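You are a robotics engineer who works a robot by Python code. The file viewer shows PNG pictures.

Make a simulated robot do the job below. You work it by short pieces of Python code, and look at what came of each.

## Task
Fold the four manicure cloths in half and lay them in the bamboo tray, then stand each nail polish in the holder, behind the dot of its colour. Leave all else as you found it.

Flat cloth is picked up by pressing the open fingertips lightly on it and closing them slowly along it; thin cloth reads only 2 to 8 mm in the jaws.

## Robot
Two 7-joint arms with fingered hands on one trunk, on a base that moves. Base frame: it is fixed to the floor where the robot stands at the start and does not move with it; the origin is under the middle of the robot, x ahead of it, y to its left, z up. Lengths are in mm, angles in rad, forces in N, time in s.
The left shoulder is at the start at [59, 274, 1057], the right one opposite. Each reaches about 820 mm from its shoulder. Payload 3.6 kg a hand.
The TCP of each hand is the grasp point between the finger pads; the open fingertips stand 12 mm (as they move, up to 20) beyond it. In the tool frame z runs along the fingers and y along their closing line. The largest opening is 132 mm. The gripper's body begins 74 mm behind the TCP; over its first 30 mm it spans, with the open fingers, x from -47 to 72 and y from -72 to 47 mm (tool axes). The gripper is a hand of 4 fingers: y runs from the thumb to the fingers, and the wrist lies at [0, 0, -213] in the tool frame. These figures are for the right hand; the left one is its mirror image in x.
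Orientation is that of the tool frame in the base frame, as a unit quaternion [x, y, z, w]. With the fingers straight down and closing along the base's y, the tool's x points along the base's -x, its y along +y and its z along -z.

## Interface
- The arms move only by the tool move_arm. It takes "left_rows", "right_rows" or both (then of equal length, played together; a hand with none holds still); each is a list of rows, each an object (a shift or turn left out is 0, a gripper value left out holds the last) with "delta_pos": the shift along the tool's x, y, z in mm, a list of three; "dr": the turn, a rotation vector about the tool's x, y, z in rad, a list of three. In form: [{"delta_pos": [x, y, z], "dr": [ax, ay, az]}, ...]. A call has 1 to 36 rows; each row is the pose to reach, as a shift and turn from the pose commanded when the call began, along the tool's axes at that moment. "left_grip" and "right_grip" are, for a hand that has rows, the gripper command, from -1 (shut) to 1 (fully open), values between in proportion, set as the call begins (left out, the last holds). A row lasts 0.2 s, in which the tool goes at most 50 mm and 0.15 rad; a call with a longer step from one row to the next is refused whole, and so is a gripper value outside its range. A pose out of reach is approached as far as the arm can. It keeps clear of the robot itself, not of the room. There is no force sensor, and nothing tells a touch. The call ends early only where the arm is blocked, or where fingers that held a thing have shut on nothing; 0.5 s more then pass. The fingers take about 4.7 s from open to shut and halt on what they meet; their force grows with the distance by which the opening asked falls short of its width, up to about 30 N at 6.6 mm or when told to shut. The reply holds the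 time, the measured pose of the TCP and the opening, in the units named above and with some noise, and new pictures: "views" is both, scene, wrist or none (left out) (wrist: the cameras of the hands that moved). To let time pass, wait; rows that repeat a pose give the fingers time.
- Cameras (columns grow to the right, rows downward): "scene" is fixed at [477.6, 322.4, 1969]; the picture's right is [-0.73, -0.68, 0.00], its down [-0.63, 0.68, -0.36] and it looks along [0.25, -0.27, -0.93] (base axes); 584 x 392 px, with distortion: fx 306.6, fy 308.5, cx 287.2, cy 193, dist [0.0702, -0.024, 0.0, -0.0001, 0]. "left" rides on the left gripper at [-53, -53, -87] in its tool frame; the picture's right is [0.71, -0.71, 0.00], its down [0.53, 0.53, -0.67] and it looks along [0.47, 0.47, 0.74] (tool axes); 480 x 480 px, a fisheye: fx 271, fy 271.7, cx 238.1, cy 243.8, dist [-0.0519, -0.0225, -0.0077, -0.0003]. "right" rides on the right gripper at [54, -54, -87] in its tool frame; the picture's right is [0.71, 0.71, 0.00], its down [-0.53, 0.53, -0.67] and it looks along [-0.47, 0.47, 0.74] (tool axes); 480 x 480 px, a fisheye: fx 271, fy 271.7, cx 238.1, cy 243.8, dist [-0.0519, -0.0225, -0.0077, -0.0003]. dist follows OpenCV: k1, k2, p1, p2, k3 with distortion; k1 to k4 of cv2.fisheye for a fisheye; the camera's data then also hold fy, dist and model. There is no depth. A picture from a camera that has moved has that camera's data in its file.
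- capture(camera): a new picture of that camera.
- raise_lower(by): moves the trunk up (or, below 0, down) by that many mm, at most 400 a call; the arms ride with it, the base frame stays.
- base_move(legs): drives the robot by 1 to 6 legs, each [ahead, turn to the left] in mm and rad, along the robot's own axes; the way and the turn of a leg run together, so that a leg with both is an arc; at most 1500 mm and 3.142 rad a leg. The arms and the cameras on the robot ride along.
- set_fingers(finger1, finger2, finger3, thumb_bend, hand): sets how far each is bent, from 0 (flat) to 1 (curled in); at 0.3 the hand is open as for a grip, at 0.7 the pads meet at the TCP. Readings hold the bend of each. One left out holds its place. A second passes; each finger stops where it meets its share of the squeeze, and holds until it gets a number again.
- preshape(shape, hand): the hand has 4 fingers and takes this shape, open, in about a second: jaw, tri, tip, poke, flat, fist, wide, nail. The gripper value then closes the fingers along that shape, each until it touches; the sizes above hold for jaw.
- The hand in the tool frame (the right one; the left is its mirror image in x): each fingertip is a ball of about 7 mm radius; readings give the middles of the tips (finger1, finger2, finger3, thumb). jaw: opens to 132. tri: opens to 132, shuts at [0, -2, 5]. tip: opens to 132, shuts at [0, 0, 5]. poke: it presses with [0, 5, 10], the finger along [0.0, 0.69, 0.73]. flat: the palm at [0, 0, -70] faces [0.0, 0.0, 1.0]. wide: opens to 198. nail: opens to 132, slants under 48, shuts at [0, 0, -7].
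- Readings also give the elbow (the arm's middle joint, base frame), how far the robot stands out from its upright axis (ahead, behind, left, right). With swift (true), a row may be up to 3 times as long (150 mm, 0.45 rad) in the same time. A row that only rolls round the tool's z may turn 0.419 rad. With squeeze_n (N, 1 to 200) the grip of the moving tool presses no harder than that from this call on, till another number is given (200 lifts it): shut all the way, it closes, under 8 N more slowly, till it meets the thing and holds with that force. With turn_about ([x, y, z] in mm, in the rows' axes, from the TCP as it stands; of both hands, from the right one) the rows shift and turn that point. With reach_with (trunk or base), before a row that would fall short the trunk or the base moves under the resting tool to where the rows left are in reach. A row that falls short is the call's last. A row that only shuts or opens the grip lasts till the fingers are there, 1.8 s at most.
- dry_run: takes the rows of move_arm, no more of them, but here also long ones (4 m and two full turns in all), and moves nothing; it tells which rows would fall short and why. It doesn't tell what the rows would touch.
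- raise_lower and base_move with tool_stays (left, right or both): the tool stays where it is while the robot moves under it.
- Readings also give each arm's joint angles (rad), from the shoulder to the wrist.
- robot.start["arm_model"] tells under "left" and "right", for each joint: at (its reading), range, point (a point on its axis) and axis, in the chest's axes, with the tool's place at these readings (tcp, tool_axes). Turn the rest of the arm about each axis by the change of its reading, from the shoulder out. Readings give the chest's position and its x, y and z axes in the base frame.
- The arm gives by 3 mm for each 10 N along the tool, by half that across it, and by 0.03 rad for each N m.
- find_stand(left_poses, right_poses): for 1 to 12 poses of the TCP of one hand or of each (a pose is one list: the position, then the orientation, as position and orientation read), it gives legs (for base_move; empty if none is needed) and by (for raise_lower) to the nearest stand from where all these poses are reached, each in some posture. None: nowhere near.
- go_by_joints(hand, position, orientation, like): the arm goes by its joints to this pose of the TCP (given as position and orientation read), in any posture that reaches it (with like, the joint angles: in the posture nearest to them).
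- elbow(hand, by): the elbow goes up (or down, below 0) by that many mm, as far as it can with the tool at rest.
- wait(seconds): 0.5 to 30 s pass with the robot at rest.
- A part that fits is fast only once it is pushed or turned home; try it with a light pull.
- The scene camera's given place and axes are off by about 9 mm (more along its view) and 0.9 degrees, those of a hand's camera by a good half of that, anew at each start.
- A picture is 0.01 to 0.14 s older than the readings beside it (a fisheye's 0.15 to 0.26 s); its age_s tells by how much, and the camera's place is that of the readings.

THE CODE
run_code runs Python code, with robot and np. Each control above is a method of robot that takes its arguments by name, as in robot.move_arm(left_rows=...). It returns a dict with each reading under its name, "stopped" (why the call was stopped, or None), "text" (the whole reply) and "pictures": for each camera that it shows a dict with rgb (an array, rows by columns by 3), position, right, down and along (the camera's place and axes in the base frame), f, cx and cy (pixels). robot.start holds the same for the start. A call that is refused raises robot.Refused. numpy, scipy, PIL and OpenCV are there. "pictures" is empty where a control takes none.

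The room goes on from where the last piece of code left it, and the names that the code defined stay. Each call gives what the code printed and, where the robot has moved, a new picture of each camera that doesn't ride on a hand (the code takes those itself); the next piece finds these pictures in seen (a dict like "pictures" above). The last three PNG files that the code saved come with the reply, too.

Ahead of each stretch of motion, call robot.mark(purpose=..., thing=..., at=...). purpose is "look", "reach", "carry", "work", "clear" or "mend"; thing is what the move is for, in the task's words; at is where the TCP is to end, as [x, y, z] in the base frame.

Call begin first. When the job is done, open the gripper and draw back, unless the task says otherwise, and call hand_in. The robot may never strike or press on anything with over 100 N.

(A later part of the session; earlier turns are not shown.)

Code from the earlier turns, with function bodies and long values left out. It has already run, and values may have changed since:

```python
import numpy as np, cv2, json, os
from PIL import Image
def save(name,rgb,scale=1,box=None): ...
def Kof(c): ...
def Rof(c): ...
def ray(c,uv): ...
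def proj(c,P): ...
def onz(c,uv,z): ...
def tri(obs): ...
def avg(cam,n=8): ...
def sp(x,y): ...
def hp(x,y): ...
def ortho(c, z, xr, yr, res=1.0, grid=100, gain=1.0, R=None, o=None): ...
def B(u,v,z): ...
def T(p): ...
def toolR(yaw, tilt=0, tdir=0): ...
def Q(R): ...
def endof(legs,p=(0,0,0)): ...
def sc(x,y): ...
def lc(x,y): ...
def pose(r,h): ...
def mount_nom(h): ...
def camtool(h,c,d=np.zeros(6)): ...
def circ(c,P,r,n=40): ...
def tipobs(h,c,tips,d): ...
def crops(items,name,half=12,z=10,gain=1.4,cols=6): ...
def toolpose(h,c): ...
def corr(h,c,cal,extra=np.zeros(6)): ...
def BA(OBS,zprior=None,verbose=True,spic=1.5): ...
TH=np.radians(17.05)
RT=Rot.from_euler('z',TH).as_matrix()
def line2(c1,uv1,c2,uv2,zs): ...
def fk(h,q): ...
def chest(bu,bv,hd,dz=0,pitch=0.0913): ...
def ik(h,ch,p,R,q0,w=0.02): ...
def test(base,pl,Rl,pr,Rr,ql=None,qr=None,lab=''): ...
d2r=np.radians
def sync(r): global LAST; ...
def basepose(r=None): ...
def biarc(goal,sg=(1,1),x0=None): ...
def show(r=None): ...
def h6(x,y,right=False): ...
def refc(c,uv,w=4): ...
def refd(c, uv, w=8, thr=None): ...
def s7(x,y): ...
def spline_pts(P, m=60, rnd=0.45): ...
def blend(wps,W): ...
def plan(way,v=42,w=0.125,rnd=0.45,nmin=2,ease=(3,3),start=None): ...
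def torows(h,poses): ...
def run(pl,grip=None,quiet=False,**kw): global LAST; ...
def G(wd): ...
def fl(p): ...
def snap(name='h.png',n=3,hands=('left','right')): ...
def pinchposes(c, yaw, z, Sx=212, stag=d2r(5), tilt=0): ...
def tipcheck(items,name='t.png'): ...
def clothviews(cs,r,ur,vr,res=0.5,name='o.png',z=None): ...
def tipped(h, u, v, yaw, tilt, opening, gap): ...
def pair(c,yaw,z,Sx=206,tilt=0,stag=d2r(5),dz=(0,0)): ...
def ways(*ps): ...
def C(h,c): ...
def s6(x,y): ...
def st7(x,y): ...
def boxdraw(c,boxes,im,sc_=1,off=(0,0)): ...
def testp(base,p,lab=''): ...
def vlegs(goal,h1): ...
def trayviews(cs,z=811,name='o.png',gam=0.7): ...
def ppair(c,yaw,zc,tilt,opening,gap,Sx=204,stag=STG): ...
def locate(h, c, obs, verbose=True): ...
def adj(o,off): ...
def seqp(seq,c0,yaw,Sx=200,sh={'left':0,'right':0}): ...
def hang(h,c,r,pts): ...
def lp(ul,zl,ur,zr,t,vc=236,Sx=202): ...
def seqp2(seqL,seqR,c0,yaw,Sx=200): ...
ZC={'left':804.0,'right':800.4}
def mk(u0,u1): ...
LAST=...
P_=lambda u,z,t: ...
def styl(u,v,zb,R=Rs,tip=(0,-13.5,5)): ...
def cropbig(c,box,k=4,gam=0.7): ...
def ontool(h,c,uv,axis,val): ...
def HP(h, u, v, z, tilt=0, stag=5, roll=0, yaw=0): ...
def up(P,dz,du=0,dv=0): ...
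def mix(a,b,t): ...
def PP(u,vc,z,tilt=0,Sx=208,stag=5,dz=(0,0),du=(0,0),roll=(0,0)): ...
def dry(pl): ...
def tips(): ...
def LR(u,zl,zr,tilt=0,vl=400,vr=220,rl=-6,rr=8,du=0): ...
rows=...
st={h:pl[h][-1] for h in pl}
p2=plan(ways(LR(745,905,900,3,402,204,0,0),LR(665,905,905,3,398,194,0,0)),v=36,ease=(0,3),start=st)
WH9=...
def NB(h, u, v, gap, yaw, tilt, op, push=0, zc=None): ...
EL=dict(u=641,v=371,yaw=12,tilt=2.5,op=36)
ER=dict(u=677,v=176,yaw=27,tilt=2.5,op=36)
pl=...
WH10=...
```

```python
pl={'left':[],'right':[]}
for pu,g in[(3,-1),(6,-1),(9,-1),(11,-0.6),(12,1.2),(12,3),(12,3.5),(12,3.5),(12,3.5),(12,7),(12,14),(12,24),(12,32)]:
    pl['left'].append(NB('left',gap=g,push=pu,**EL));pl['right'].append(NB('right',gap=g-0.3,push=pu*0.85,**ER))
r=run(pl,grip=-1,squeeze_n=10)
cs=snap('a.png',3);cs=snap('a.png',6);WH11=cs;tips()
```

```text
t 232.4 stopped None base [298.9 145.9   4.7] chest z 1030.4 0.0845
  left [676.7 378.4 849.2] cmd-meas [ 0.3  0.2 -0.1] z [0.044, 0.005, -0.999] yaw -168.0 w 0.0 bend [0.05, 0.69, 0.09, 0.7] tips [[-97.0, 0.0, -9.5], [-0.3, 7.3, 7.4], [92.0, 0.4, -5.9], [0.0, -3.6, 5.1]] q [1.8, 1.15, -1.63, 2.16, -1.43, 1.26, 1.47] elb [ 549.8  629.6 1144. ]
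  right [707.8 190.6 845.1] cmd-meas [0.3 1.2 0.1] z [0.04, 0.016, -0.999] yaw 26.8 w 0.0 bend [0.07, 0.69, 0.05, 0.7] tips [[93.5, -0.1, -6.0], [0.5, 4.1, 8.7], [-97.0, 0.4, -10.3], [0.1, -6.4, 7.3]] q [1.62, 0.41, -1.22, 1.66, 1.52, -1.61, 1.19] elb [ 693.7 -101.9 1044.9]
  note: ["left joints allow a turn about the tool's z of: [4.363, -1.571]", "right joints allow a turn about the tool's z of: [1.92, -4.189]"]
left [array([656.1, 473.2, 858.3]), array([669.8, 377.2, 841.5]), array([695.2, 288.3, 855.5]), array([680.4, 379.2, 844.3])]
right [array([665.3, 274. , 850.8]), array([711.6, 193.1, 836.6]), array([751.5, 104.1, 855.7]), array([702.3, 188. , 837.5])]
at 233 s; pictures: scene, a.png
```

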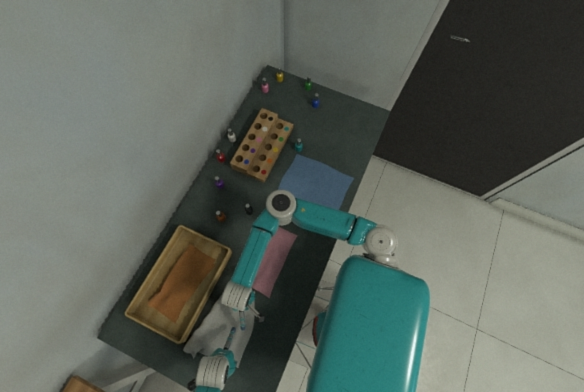

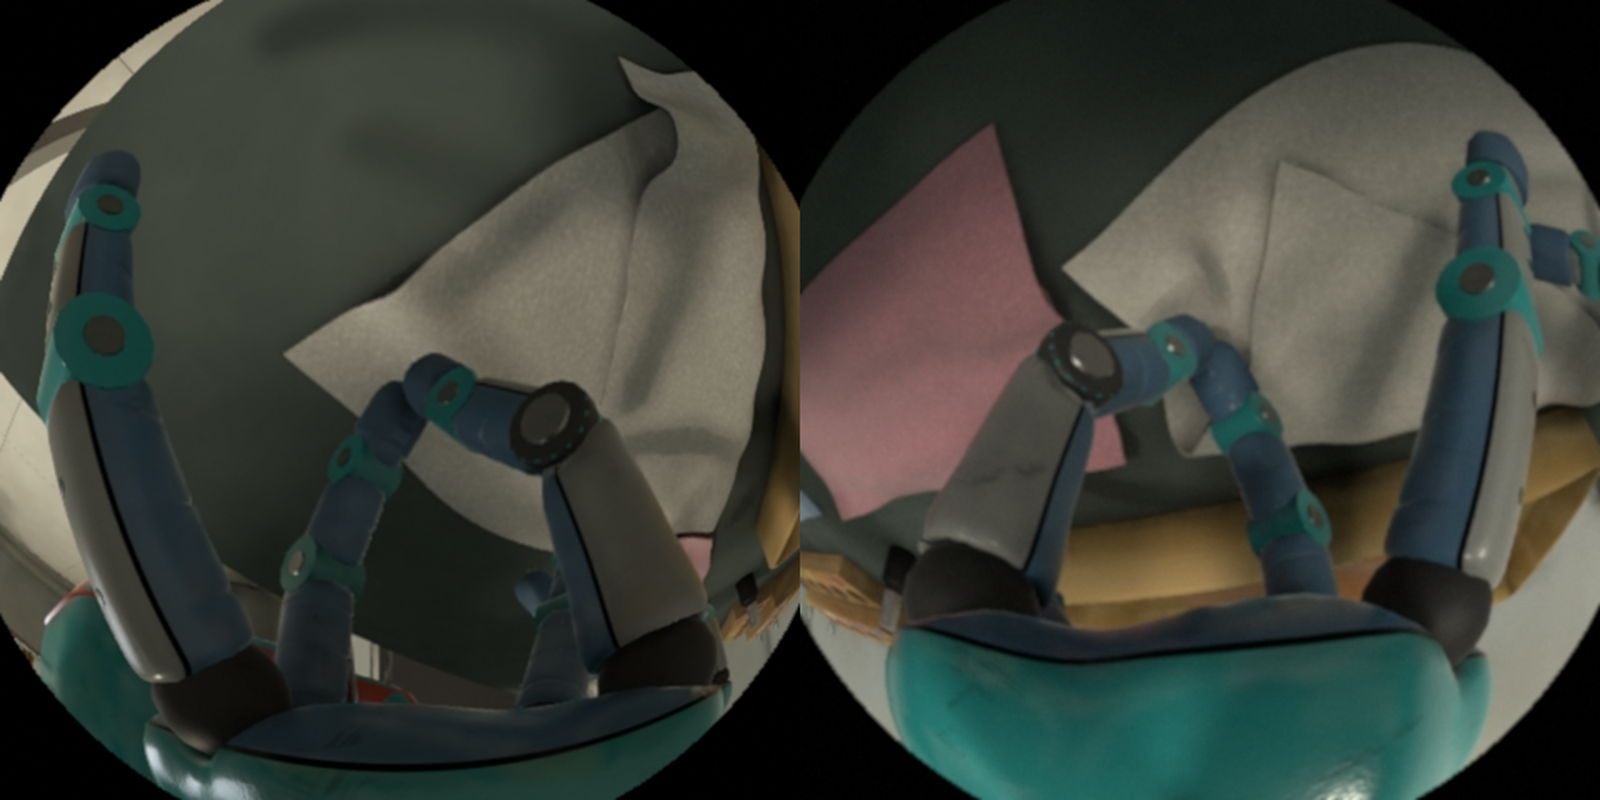

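```python
for nm,h,c,xy in[('L before','left',WH10[0],h6(283,385)),('L after','left',WH11[0],h6(283,355)),('R first','right',WH9[1],h6(1136,293,True)),('R after','right',WH11[1],h6(1061,267,True))]:
    print(nm,T(onz(C(h,c),xy,803)[0]))
clothviews([('left',WH11[0]),('right',WH11[1])],LAST,(580,800),(130,440),0.39)
r0=dict(LAST)
ims=[np.array(ortho(C(h,c),803,(600,760),vr,0.25,20,1.4,RT,np.zeros(3))) for h,c,vr in[('left',WH10[0],(300,420)),('right',WH10[1],(130,250))]]
Image.fromarray(np.hstack(ims)).save('b.png')
```

```text
L before [633.2 393.9 803. ]
L after [632.6 391.7 803. ]
R first [679.9 151.7 803. ]
R after [685.9 154.9 803. ]
at 233 s; pictures: o.png, b.png
```

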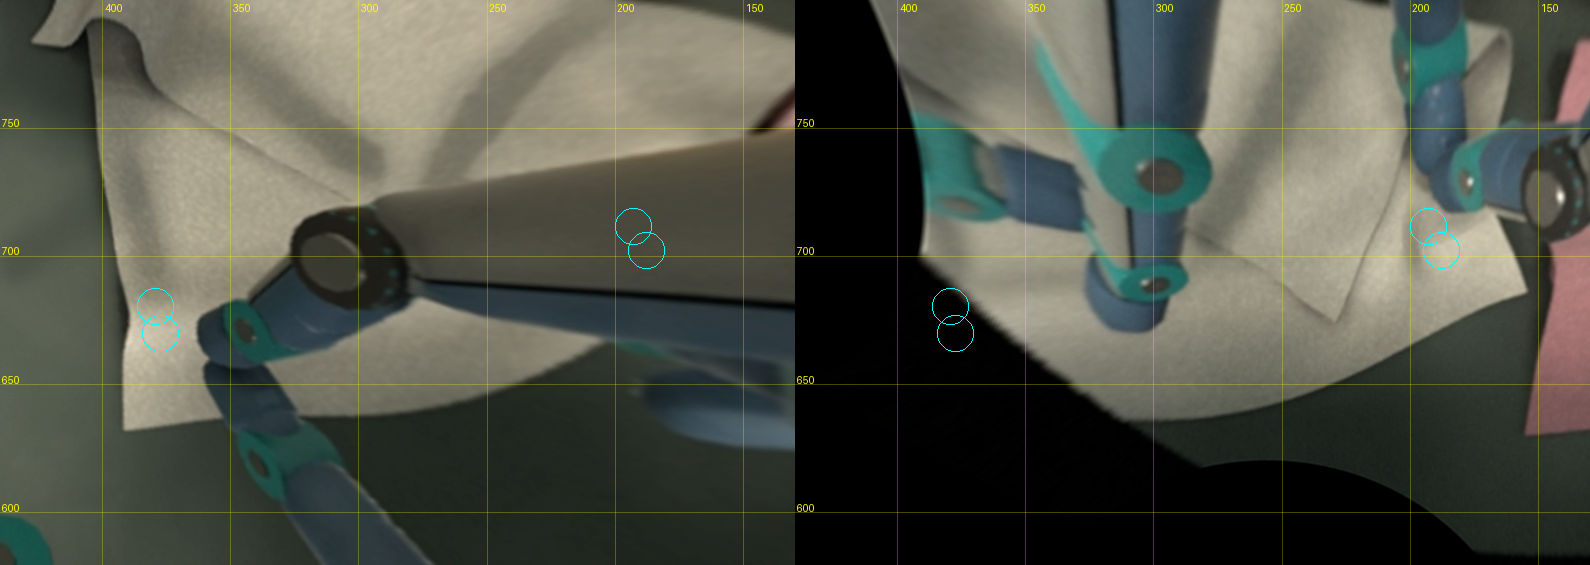

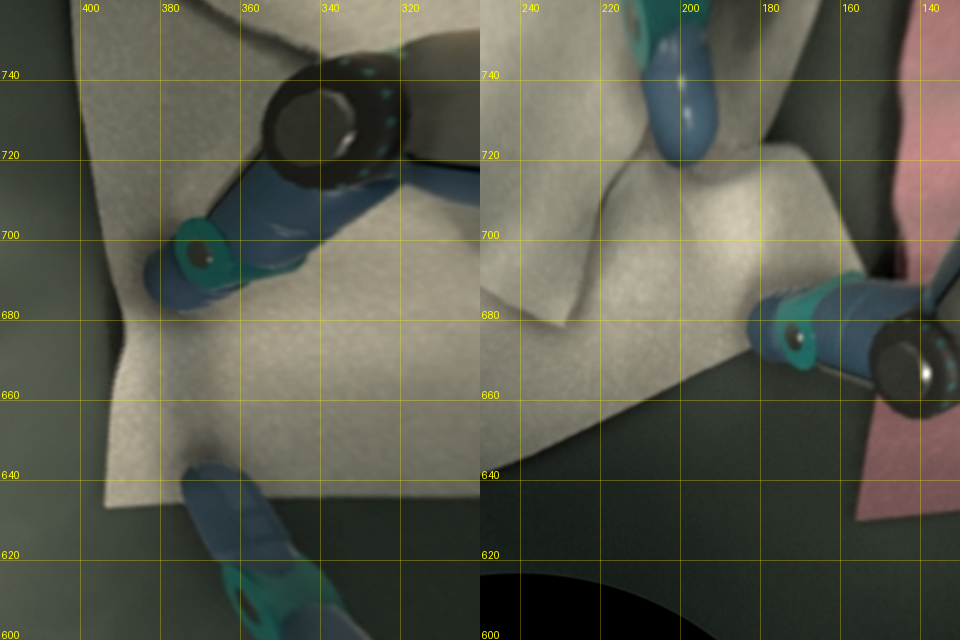

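```python
r=robot.set_fingers(hand='left',finger2=0.68,thumb_bend=0.5)
r=robot.set_fingers(hand='right',finger2=0.54,thumb_bend=0.68);LAST=r;show(r)
EL=dict(u=646,v=370,yaw=10,tilt=2.5,op=6);ER=dict(u=684,v=177,yaw=20,tilt=3,op=6)
pl={'left':[],'right':[]}
for g,t in[(24,.7),(14,.25),(6,0),(1.5,0),(-1,0),(-1.3,0)]:
    pl['left'].append(NB('left',gap=g,push=t*20,**EL));pl['right'].append(NB('right',gap=g-0.4,push=t*14,**ER))
for pu in(3,9,16,22,26,27):
    pl['left'].append(NB('left',gap=-1.3,push=pu,**EL));pl['right'].append(NB('right',gap=-1.7,push=pu*0.85,**ER))
r=run(pl)
cs=snap('a.png',3);cs=snap('a.png',6);WH12=cs;tips()
```

```text
t 235.8 stopped None base [298.9 145.9   4.7] chest z 1030.3 0.0844
  left [676.7 378.6 849. ] cmd-meas [0.3 0.  0.1] z [0.043, 0.007, -0.999] yaw -168.0 w 80.0 bend [0.17, 0.68, 0.14, 0.5] tips [[-86.0, -0.2, -2.3], [0.0, 11.0, 5.5], [86.8, 0.2, -2.0], [0.2, -40.2, 5.8]] q [1.8, 1.15, -1.63, 2.16, -1.44, 1.26, 1.47] elb [ 549.8  629.6 1144. ]
  right [707.7 190.9 845. ] cmd-meas [0.5 1.  0.2] z [0.04, 0.016, -0.999] yaw 26.8 w 72.3 bend [0.16, 0.64, 0.17, 0.68] tips [[86.2, -0.1, -1.8], [0.2, 15.9, 6.7], [-86.1, 0.8, -1.5], [0.5, -9.8, 5.1]] q [1.62, 0.41, -1.22, 1.66, 1.52, -1.61, 1.19] elb [ 693.7 -101.9 1044.9]
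t 238.4 stopped None base [298.9 145.9   4.7] chest z 1030.3 0.0837
  left [681.3 376.2 817.2] cmd-meas [ 0.9  0.2 -2.1] z [0.04, 0.003, -0.999] yaw -169.9 w 80.0 bend [0.17, 0.66, 0.12, 0.5] tips [[-86.0, -0.2, -2.3], [-0.4, 11.7, 5.2], [88.9, 0.2, -2.9], [0.2, -40.2, 5.8]] q [1.74, 1.11, -1.65, 2.14, -1.51, 1.22, 1.45] elb [ 561.  626. 1125.]
  right [712.  187.4 812.9] cmd-meas [ 2.7  0.8 -1.7] z [0.045, 0.013, -0.999] yaw 20.3 w 72.3 bend [0.16, 0.56, 0.17, 0.67] tips [[86.2, -0.1, -1.8], [0.1, 31.5, 5.0], [-86.1, 0.8, -1.5], [0.0, -11.1, 5.1]] q [1.56, 0.4, -1.25, 1.66, 1.46, -1.57, 1.28] elb [ 692.6 -104.8 1025.9]
  note: ["left joints allow a turn about the tool's z of: [4.363, -1.571]", "right joints allow a turn about the tool's z of: [1.745, -4.189]"]
left [array([666.3, 460.9, 819.2]), array([670. , 374.5, 811.5]), array([696.6, 288.6, 820.4]), array([721.1, 383. , 813. ])]
right [array([681.9, 268.1, 814.4]), array([741.7, 198.5, 809.4]), array([742.6, 106.9, 814.8]), array([701.9, 183.6, 807.3])]
at 239 s; pictures: scene, a.png
```

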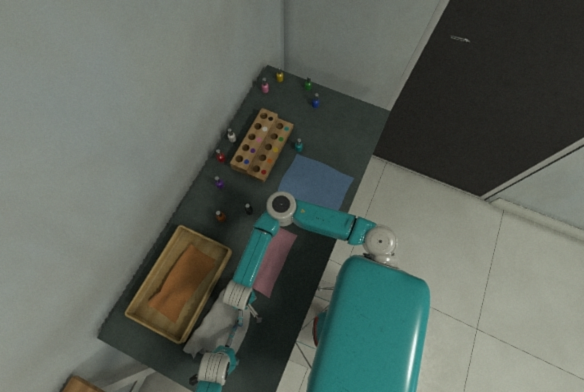

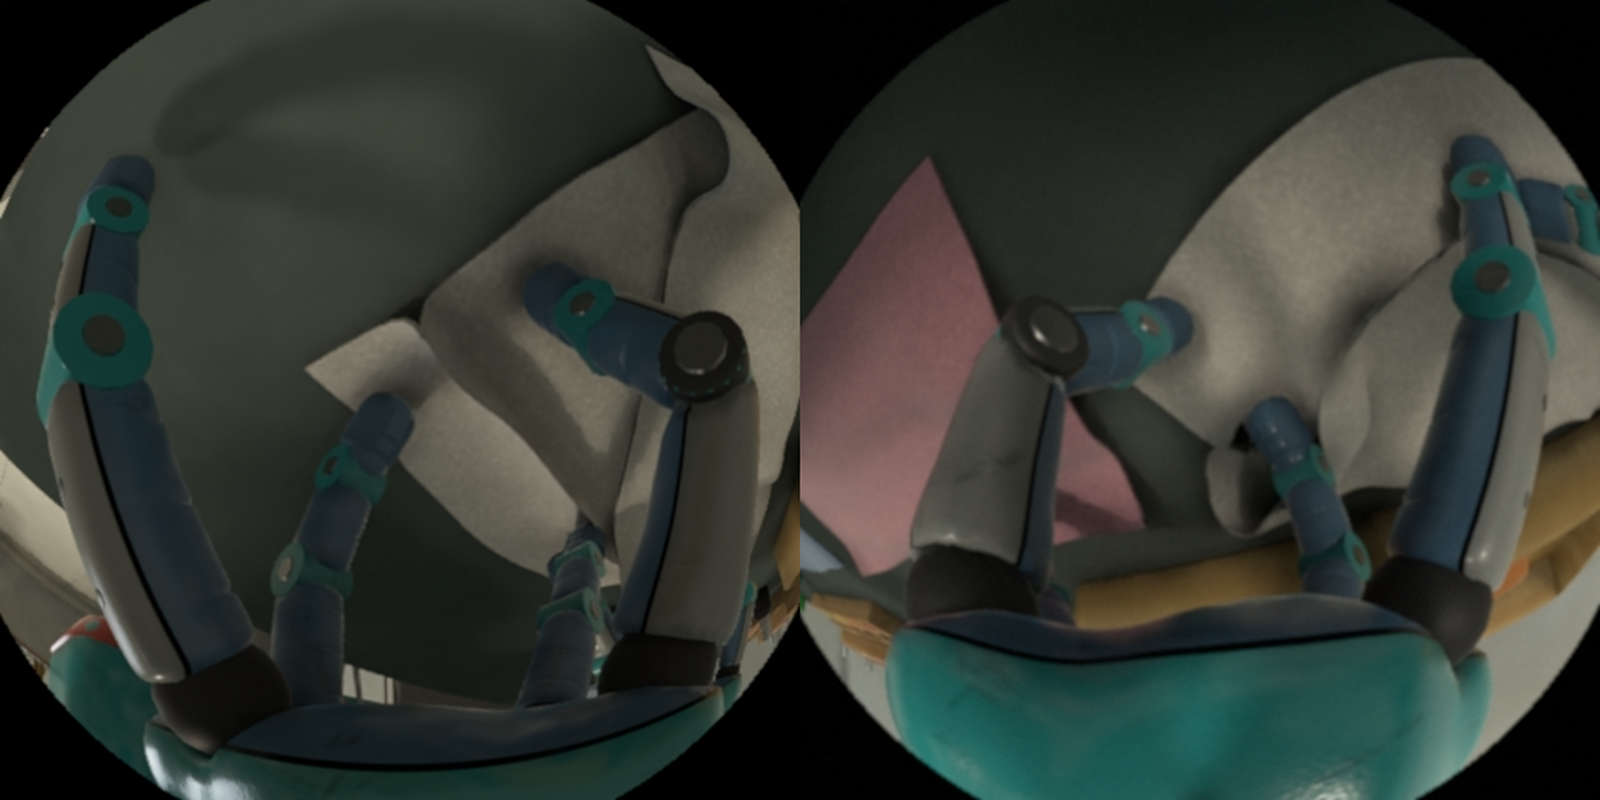

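```python
r=robot.set_fingers(hand='left',thumb_bend=0.72)
r=robot.set_fingers(hand='right',finger2=0.72);LAST=r;show(r)
cs=snap('a.png',3);cs=snap('a.png',6);WH13=cs;tips()
Image.fromarray(np.hstack([cropbig(WH12[1],(170,140,370,340),4),cropbig(WH13[1],(170,140,370,340),4)])).save('b.png')
```

```text
t 241.1 stopped None base [298.9 145.9   4.7] chest z 1030.3 0.0841
  left [682.4 376.6 816.2] cmd-meas [-0.2 -0.2 -1.1] z [0.044, 0.004, -0.999] yaw -169.9 w 71.4 bend [0.17, 0.69, 0.1, 0.69] tips [[-86.0, -0.2, -2.3], [0.0, 8.7, 5.0], [91.4, 0.6, -3.3], [0.0, -5.9, 3.9]] q [1.73, 1.11, -1.65, 2.14, -1.52, 1.22, 1.45] elb [ 561.2  626.1 1124.1]
  right [714.7 188.1 813.4] cmd-meas [ 0.   0.1 -2.2] z [0.053, 0.018, -0.998] yaw 20.2 w 72.3 bend [0.16, 0.59, 0.17, 0.68] tips [[86.2, -0.1, -1.8], [0.0, 22.1, 6.2], [-86.1, 0.8, -1.5], [-0.3, -9.8, 5.4]] q [1.56, 0.4, -1.25, 1.66, 1.45, -1.57, 1.29] elb [ 693.7 -105.  1026.1]
left [array([667.4, 461.3, 818.2]), array([674.1, 375.1, 810.8]), array([697.7, 286.5, 819.8]), array([688.4, 377.6, 812.6])]
right [array([684.7, 269. , 815.1]), array([735.7, 195.8, 808.5]), array([745. , 107.6, 815. ]), array([705.9, 184.6, 807.5])]
at 241 s; pictures: scene, a.png, b.png
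```

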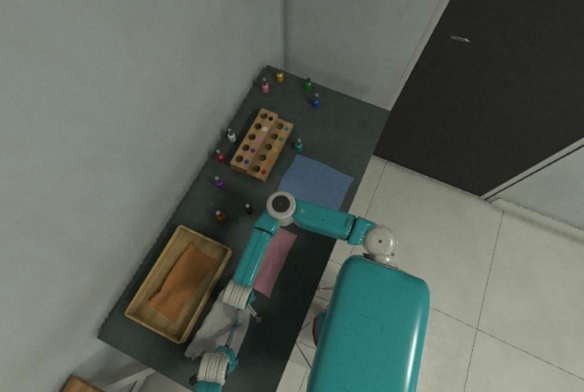

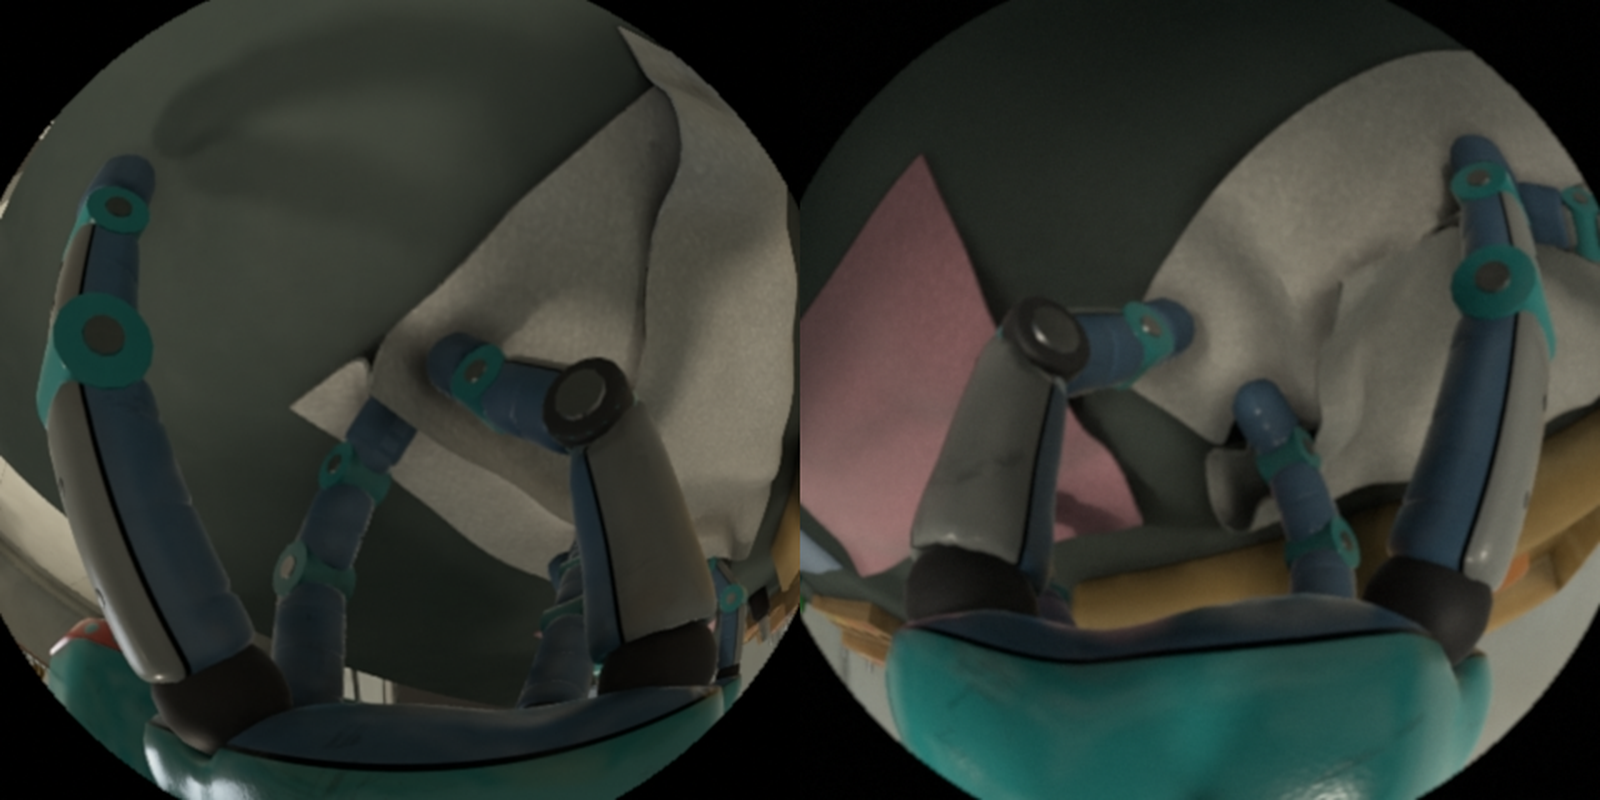

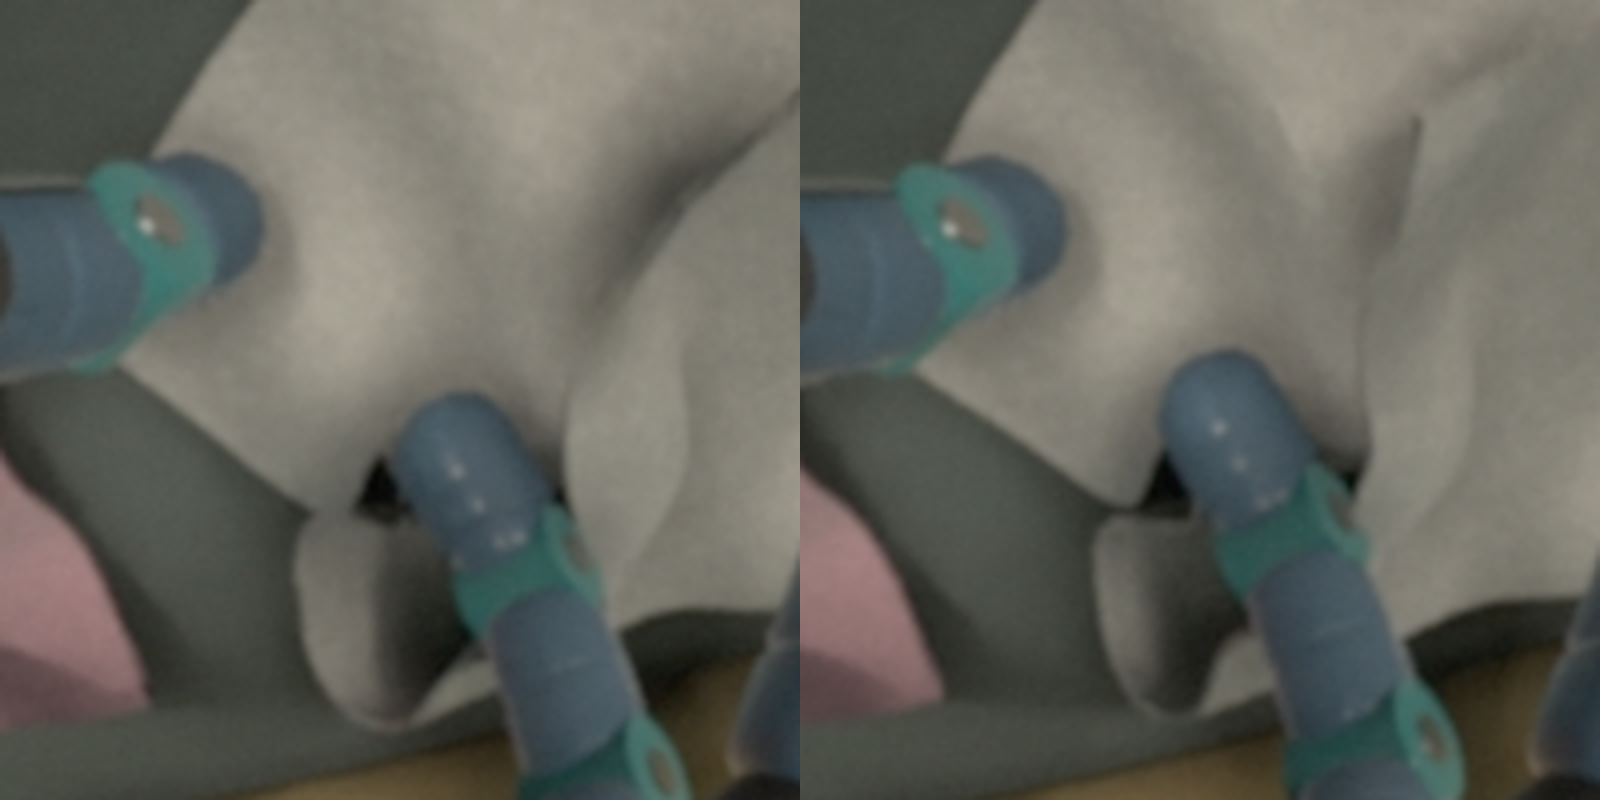

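```python
pl={'left':[],'right':[]}
for gl,gr in[(-0.8,-0.6),(-0.3,-0.2),(0.5,0),(1.5,0),(2,0),(2,0),(2,0.3),(2,1),(2,2),(2,2)]:
    pl['left'].append(NB('left',gap=gl,push=27,**EL));pl['right'].append(NB('right',gap=gr,push=23,**ER))
r=run({'right':pl['right'][:4]})
cs=snap('a.png',4,('right',))
```

```text
t 242.4 stopped None base [298.9 145.9   4.7] chest z 1030.3 0.0843
  left [682.3 376.6 816.1] cmd-meas [-0.1 -0.2 -1. ] z [0.043, 0.003, -0.999] yaw -170.0 w 71.4 bend [0.17, 0.69, 0.1, 0.7] tips [[-86.0, -0.2, -2.3], [0.0, 8.7, 5.0], [92.7, -0.2, -4.5], [0.0, -5.9, 3.9]] q [1.73, 1.11, -1.65, 2.14, -1.52, 1.22, 1.45] elb [ 560.   626.2 1124.1]
  right [714.9 187.9 814.6] cmd-meas [-0.2  0.3 -1.7] z [0.055, 0.017, -0.998] yaw 20.1 w 72.3 bend [0.16, 0.61, 0.17, 0.68] tips [[86.2, -0.1, -1.8], [-0.5, 20.2, 7.9], [-86.1, 0.8, -1.5], [-0.3, -9.8, 5.4]] q [1.56, 0.4, -1.25, 1.66, 1.45, -1.57, 1.29] elb [ 693.6 -104.9 1026.9]
  note: ["right joints allow a turn about the tool's z of: [1.745, -4.189]"]
at 243 s; pictures: scene, a.png
```

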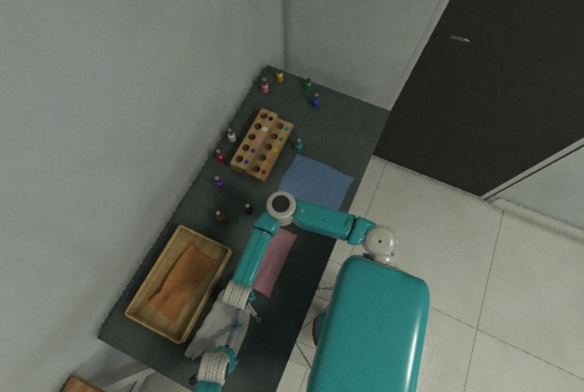

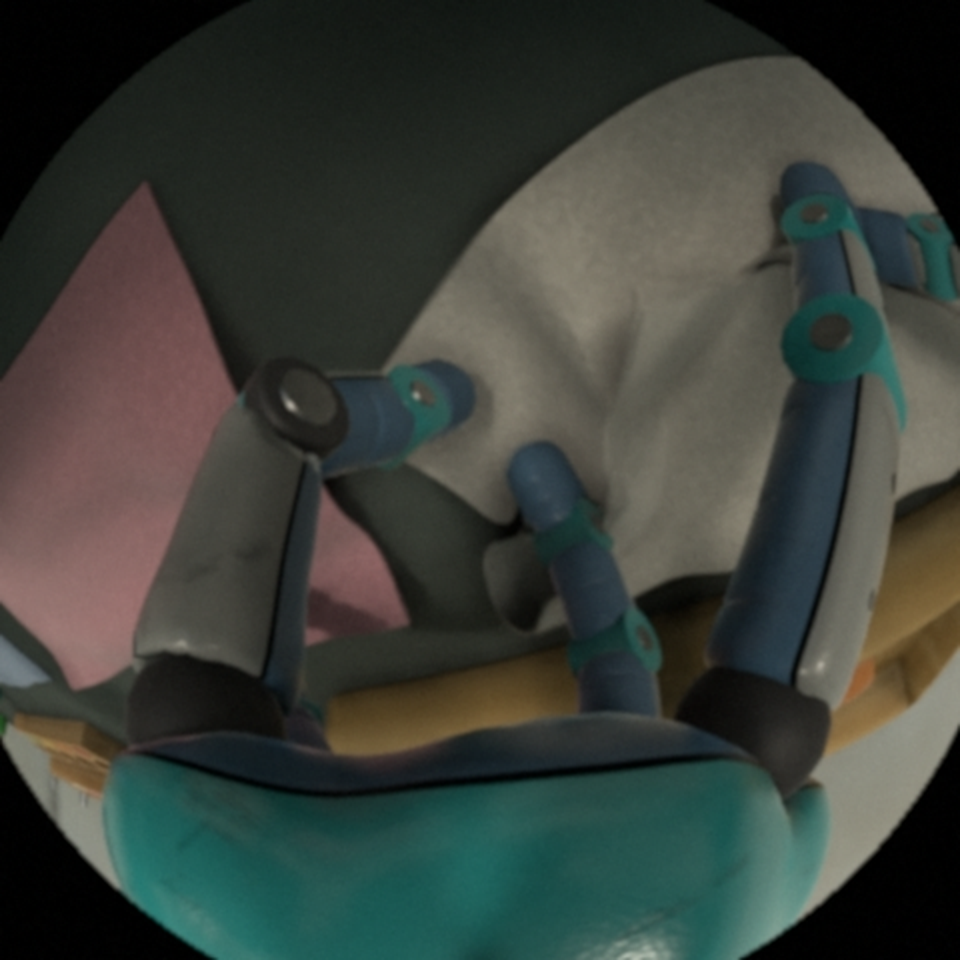

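```python
r=robot.set_fingers(hand='right',finger2=0.5)
def NR(u,v,g,yaw,tilt): return NB('right',u,v,g,yaw,tilt,6)
rows=[NR(705,184,-1.5,19,4),NR(699,183,-1.7,17,4),NR(687,181,-1.7,15,4),NR(672,177,-1.7,12,4),NR(658,174,-1.7,10,4),NR(650,172,-1.7,9,4),NR(648,172,-1.7,9,4)]
r=run({'right':rows})
cs=snap('a.png',3,('right',));cs=snap('a.png',5,('right',));tips()
```

```text
t 246.5 stopped None base [298.9 145.9   4.7] chest z 1029.9 0.0845
  left [682.2 376.5 816. ] cmd-meas [ 0.  -0.1 -0.9] z [0.043, 0.003, -0.999] yaw -170.0 w 71.4 bend [0.17, 0.69, 0.1, 0.7] tips [[-86.0, -0.2, -2.3], [0.0, 8.7, 5.0], [92.7, -0.2, -4.5], [0.0, -5.9, 3.9]] q [1.73, 1.11, -1.65, 2.14, -1.52, 1.22, 1.45] elb [ 560.   626.2 1124.1]
  right [657.4 172.7 812.1] cmd-meas [ 0.1  0.8 -0.7] z [0.077, 0.009, -0.997] yaw 9.1 w 72.0 bend [0.16, 0.5, 0.17, 0.68] tips [[86.2, -0.1, -1.8], [0.1, 38.2, 4.9], [-86.1, 0.8, -1.5], [0.0, -7.9, 4.3]] q [1.55, 0.43, -1.27, 1.9, 1.43, -1.6, 1.7] elb [ 694.3 -113.5 1025.1]
  note: ["right joints allow a turn about the tool's z of: [1.396, -4.712]"]
left [array([667.3, 461.2, 817.9]), array([673.8, 375. , 810.6]), array([698.3, 285.3, 820.9]), array([688.2, 377.6, 812.4])]
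right [array([643.5, 257.8, 813.6]), array([695.4, 178.9, 810.2]), array([671.8,  87.8, 814. ]), array([650. , 171.5, 807.2])]
at 246 s; pictures: scene, a.png
```

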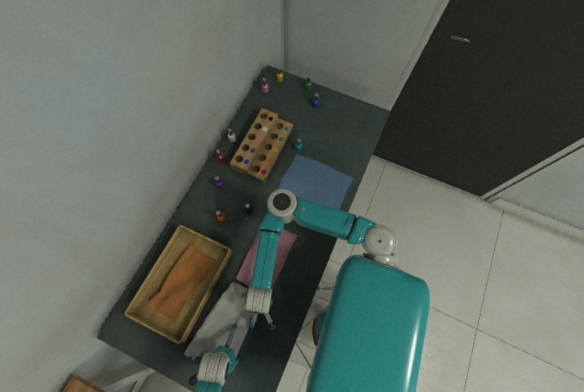

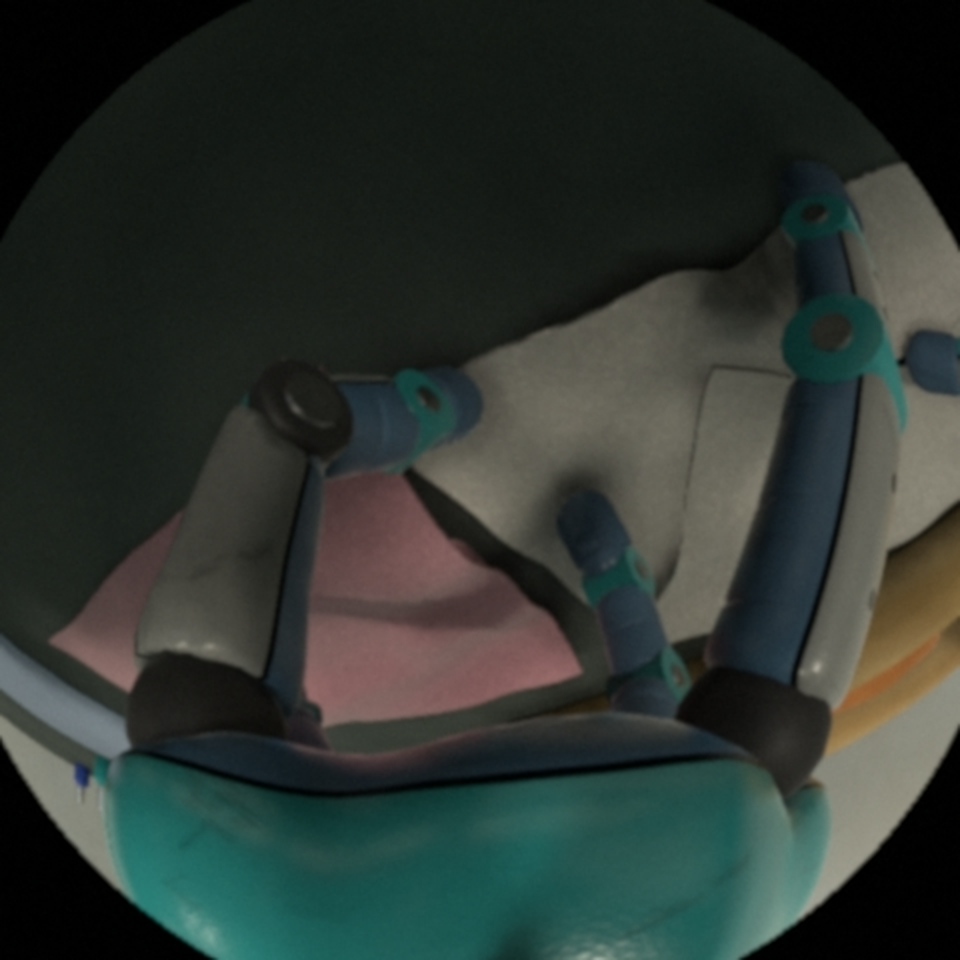

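```python
rows=[NR(651,172.3,-1.8,9,3),NR(657,173,-1.8,8,2.5),NR(665,174,-1.8,8,2.5),NR(672,175,-1.8,8,2.5),NR(677,175.5,-1.8,8,2.5),NR(678,175.7,-1.8,8,2.5)]
r=run({'right':rows})
cs=snap('a.png',3,('right',));cs=snap('a.png',5,('right',));tips()
```

```text
t 247.9 stopped None base [298.9 145.9   4.7] chest z 1030.1 0.0838
  left [681.6 376.5 816.5] cmd-meas [ 0.6 -0.1 -1.4] z [0.044, 0.004, -0.999] yaw -170.0 w 71.4 bend [0.17, 0.69, 0.1, 0.7] tips [[-86.0, -0.2, -2.3], [0.0, 8.7, 5.0], [92.7, -0.2, -4.5], [0.0, -5.9, 3.9]] q [1.73, 1.11, -1.65, 2.14, -1.52, 1.22, 1.45] elb [ 561.  626. 1124.]
  right [685.  176.6 813.2] cmd-meas [ 2.7  0.4 -2.2] z [0.037, 0.006, -0.999] yaw 8.3 w 72.6 bend [0.16, 0.5, 0.17, 0.67] tips [[86.2, -0.1, -1.8], [0.1, 38.2, 4.9], [-86.1, 0.8, -1.5], [0.1, -12.5, 6.0]] q [1.55, 0.42, -1.25, 1.77, 1.46, -1.59, 1.58] elb [ 693.4 -113.2 1024. ]
  note: ["right joints allow a turn about the tool's z of: [1.396, -4.538]"]
left [array([666.8, 461.2, 818.5]), array([673.3, 375. , 811.1]), array([697.8, 285.2, 821.3]), array([687.6, 377.5, 812.9])]
right [array([672.4, 261.9, 815. ]), array([722.9, 182.2, 809.7]), array([698.1,  91.5, 814.7]), array([672.8, 175. , 806.7])]
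at 248 s; pictures: scene, a.png
```

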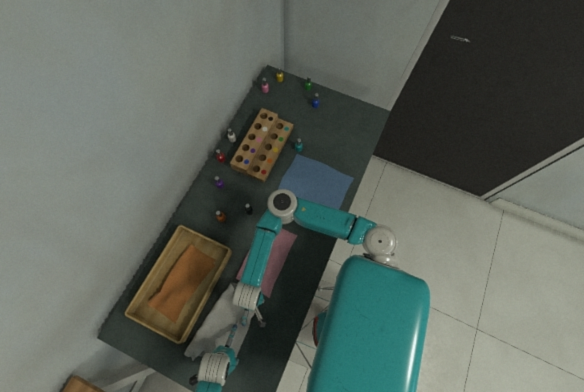

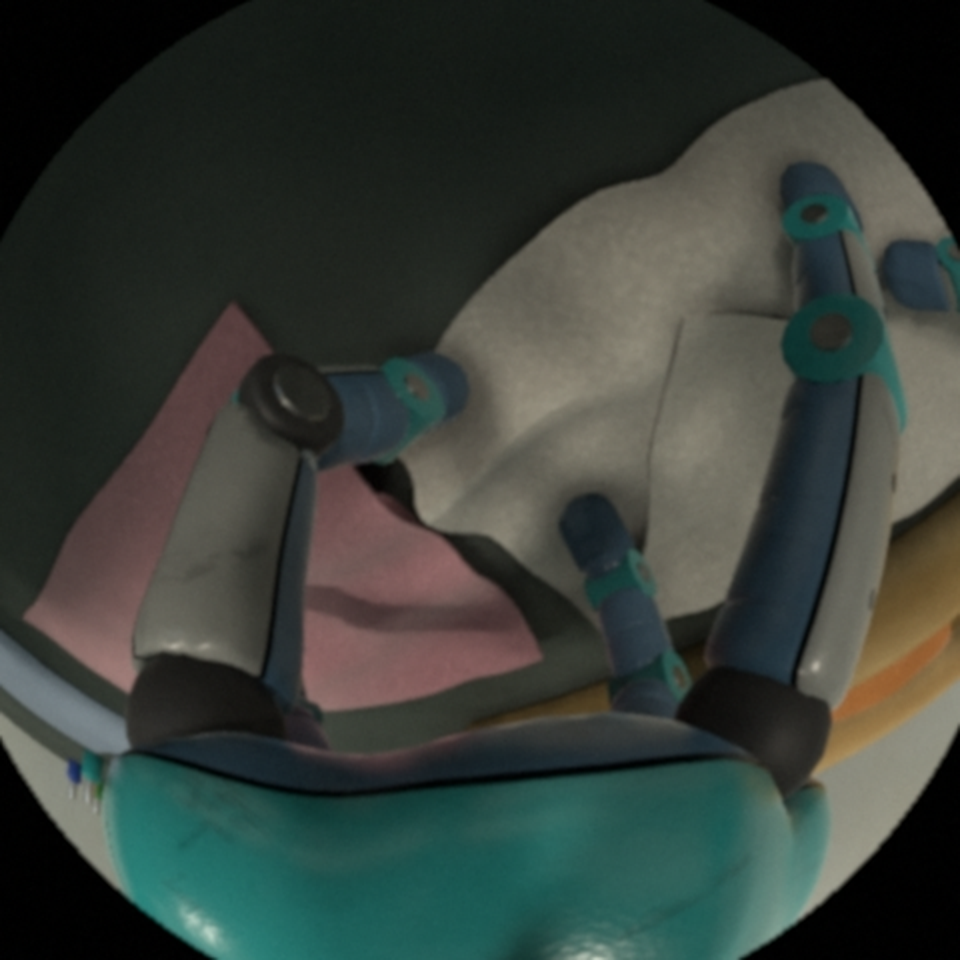

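```python
r=robot.set_fingers(hand='right',finger2=0.72);LAST=r;show(r)
cs=snap('b.png',3,('right',))
```

```text
t 249.2 stopped None base [298.9 145.9   4.7] chest z 1030.1 0.0841
  left [681.8 376.4 816.6] cmd-meas [ 0.4 -0.  -1.5] z [0.041, 0.005, -0.999] yaw -170.0 w 71.4 bend [0.17, 0.69, 0.1, 0.7] tips [[-86.0, -0.2, -2.3], [0.0, 10.0, 4.7], [92.7, -0.2, -4.5], [0.1, -5.2, 3.6]] q [1.73, 1.11, -1.65, 2.14, -1.52, 1.22, 1.45] elb [ 561.  626. 1124.]
  right [687.2 177.  813.3] cmd-meas [ 0.5  0.1 -2.3] z [0.044, 0.006, -0.999] yaw 8.1 w 72.3 bend [0.16, 0.54, 0.17, 0.68] tips [[86.2, -0.1, -1.8], [0.1, 31.6, 8.3], [-86.1, 0.8, -1.5], [0.0, -11.1, 5.0]] q [1.55, 0.42, -1.25, 1.77, 1.45, -1.59, 1.59] elb [ 693.4 -113.2 1024. ]
at 249 s; pictures: scene, b.png
```

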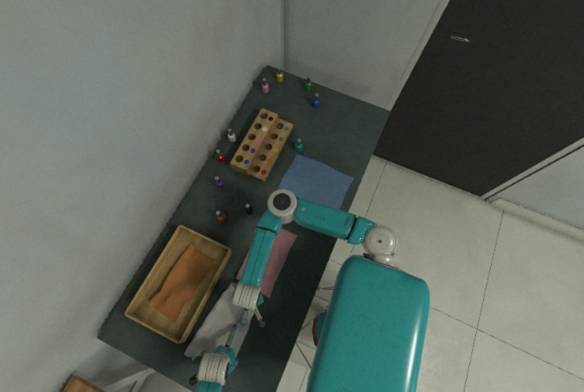

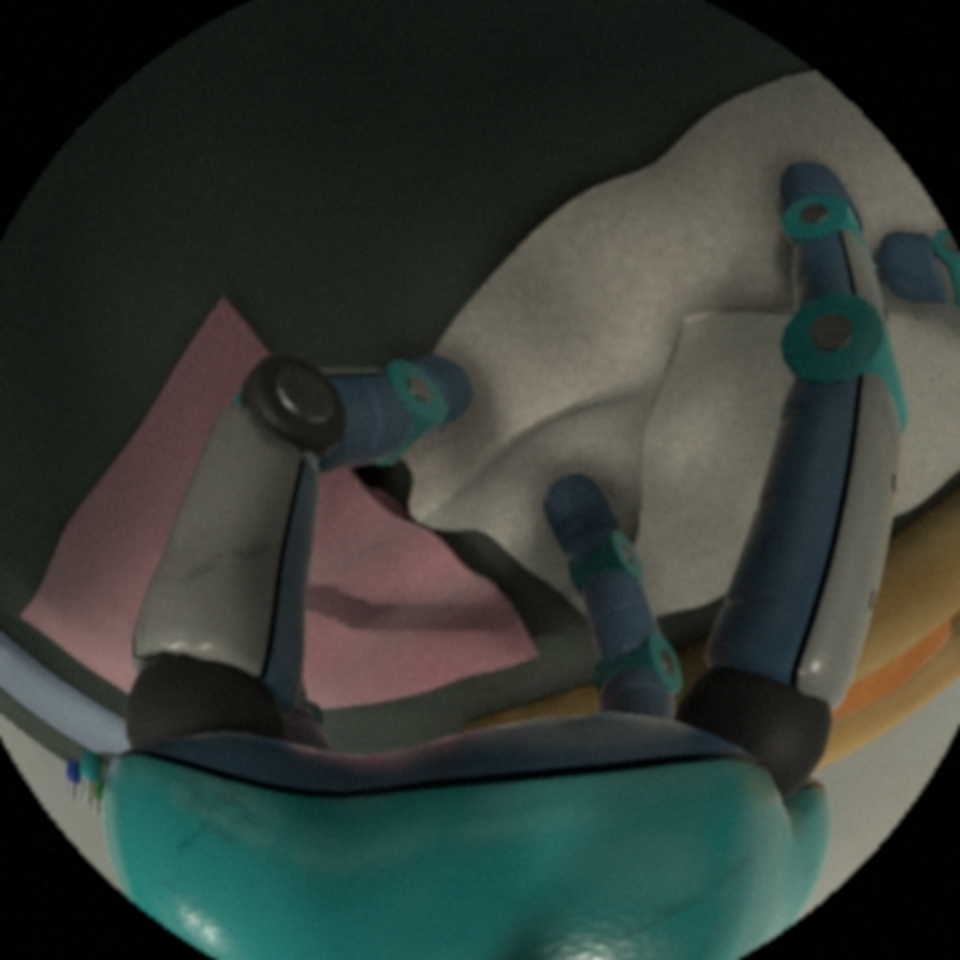

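```python
rows=[NR(677,175.6,-1.2,8,5.5),NR(677,175.6,-1.0,8,9),NR(677,175.6,-1.0,8,11),NR(677,175.6,-1.0,8,11),NR(677,175.6,-1.0,8,11)]
r=run({'right':rows})
cs=snap('b.png',3,('right',));tips()
```

```text
t 250.7 stopped None base [298.9 145.9   4.7] chest z 1030.1 0.0842
  left [682.1 376.5 816.6] cmd-meas [ 0.2 -0.1 -1.5] z [0.041, 0.005, -0.999] yaw -170.0 w 71.4 bend [0.17, 0.69, 0.1, 0.7] tips [[-86.0, -0.2, -2.3], [0.0, 10.0, 4.7], [92.7, -0.2, -4.5], [0.1, -5.2, 3.6]] q [1.74, 1.11, -1.65, 2.14, -1.52, 1.22, 1.45] elb [ 561.  626. 1124.]
  right [685.1 175.9 814. ] cmd-meas [ 0.7  1.  -0.8] z [0.187, 0.032, -0.982] yaw 8.2 w 72.0 bend [0.16, 0.63, 0.17, 0.68] tips [[86.2, -0.1, -1.8], [0.4, 16.8, 7.2], [-86.1, 0.8, -1.5], [0.4, -8.4, 5.2]] q [1.57, 0.44, -1.29, 1.89, 1.32, -1.58, 1.7] elb [ 694.8 -115.8 1030.2]
  note: ["right joints allow a turn about the tool's z of: [1.396, -4.712]"]
left [array([667.2, 461.2, 818.7]), array([672.4, 374.7, 811.5]), array([698.2, 285.2, 821.4]), array([687.3, 377.3, 813.2])]
right [array([672.3, 261.1, 816.2]), array([702.7, 178.8, 810.1]), array([697.9,  90.7, 815.2]), array([677.8, 175.2, 807.3])]
at 251 s; pictures: scene, b.png
```

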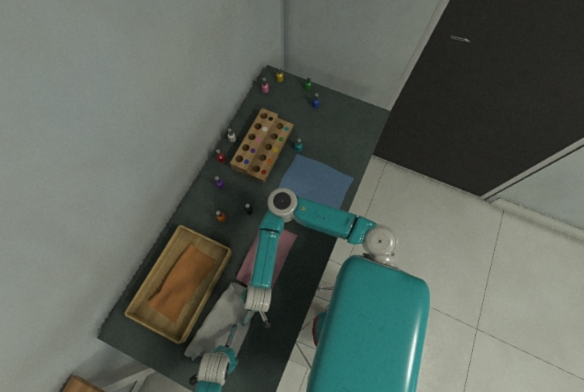

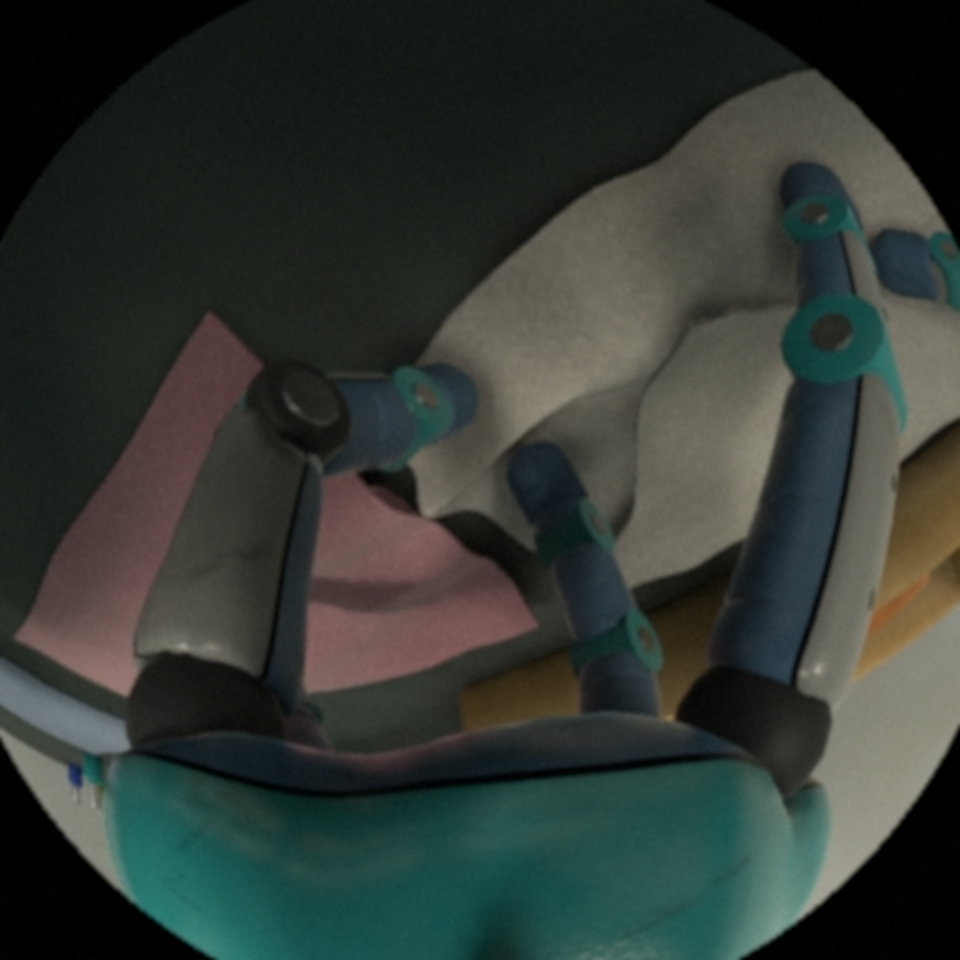

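```python
r=run({'right':[NR(678,175.8,1.5,8,11),NR(679,176,3,8,10),NR(679,176,3,8,10),NR(679,176,3,8,10)]})
if r['right_fingertips'][1][1]-r['right_fingertips'][3][1]<18:
    pl=plan({'left':[HP('left',686,378,840,3,9),HP('left',695,380,875,4,8)],'right':[HP('right',690,176,838,7,8),HP('right',695,176,872,4,8)]},v=18,ease=(3,2))
    r=run(pl)
cs=snap('a.png',3);cs=snap('a.png',5);WH14=cs;tips()
```

```text
t 251.8 stopped None base [298.9 145.9   4.7] chest z 1029.8 0.0844
  left [682.1 376.6 816.6] cmd-meas [ 0.1 -0.2 -1.5] z [0.041, 0.005, -0.999] yaw -170.0 w 71.4 bend [0.17, 0.69, 0.1, 0.7] tips [[-86.0, -0.2, -2.3], [0.0, 10.0, 4.7], [92.7, -0.2, -4.5], [0.1, -5.2, 3.6]] q [1.74, 1.11, -1.65, 2.14, -1.52, 1.22, 1.45] elb [ 561.  626. 1124.]
  right [687.1 176.6 817.4] cmd-meas [ 0.8  0.6 -0.3] z [0.171, 0.024, -0.985] yaw 8.3 w 72.3 bend [0.16, 0.71, 0.17, 0.68] tips [[86.2, -0.1, -1.8], [-0.2, 5.0, 4.0], [-86.1, 0.8, -1.5], [0.1, -9.7, 3.8]] q [1.57, 0.44, -1.28, 1.87, 1.35, -1.59, 1.68] elb [ 694.1 -114.6 1032. ]
  note: ["right joints allow a turn about the tool's z of: [1.396, -4.712]"]
t 253.3 stopped None base [298.9 145.9   4.7] chest z 1030.3 0.0842
  left [694.9 380.4 875.8] cmd-meas [ 0.1 -0.4 -0.8] z [0.068, -0.005, -0.998] yaw -172.0 w 71.4 bend [0.17, 0.68, 0.11, 0.71] tips [[-86.0, -0.2, -2.3], [0.0, 10.0, 4.7], [90.3, -0.1, -4.4], [0.1, -5.2, 3.6]] q [1.84, 1.16, -1.59, 2.1, -1.38, 1.3, 1.33] elb [ 545.6  629.6 1153.1]
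  right [694.4 175.  872.4] cmd-meas [ 0.6  1.  -0.4] z [0.072, -0.004, -0.997] yaw 8.2 w 72.3 bend [0.16, 0.72, 0.17, 0.68] tips [[86.2, -0.1, -1.8], [0.3, 4.2, 3.6], [-86.1, 0.8, -1.5], [0.1, -9.7, 3.8]] q [1.64, 0.45, -1.18, 1.76, 1.54, -1.68, 1.58] elb [ 694.9 -111.6 1058.9]
  note: ["left joints allow a turn about the tool's z of: [4.363, -1.745]", "right joints allow a turn about the tool's z of: [1.396, -4.538]"]
left [array([683.1, 465.6, 876.8]), array([685.3, 379. , 870.4]), array([707.1, 291. , 881.5]), array([700.3, 381. , 872.6])]
right [array([681.9, 260.3, 872.9]), array([698.8, 175.9, 869.1]), array([707.4,  89.9, 875.2]), array([685.1, 173.7, 867.9])]
at 254 s; pictures: scene, a.png
```

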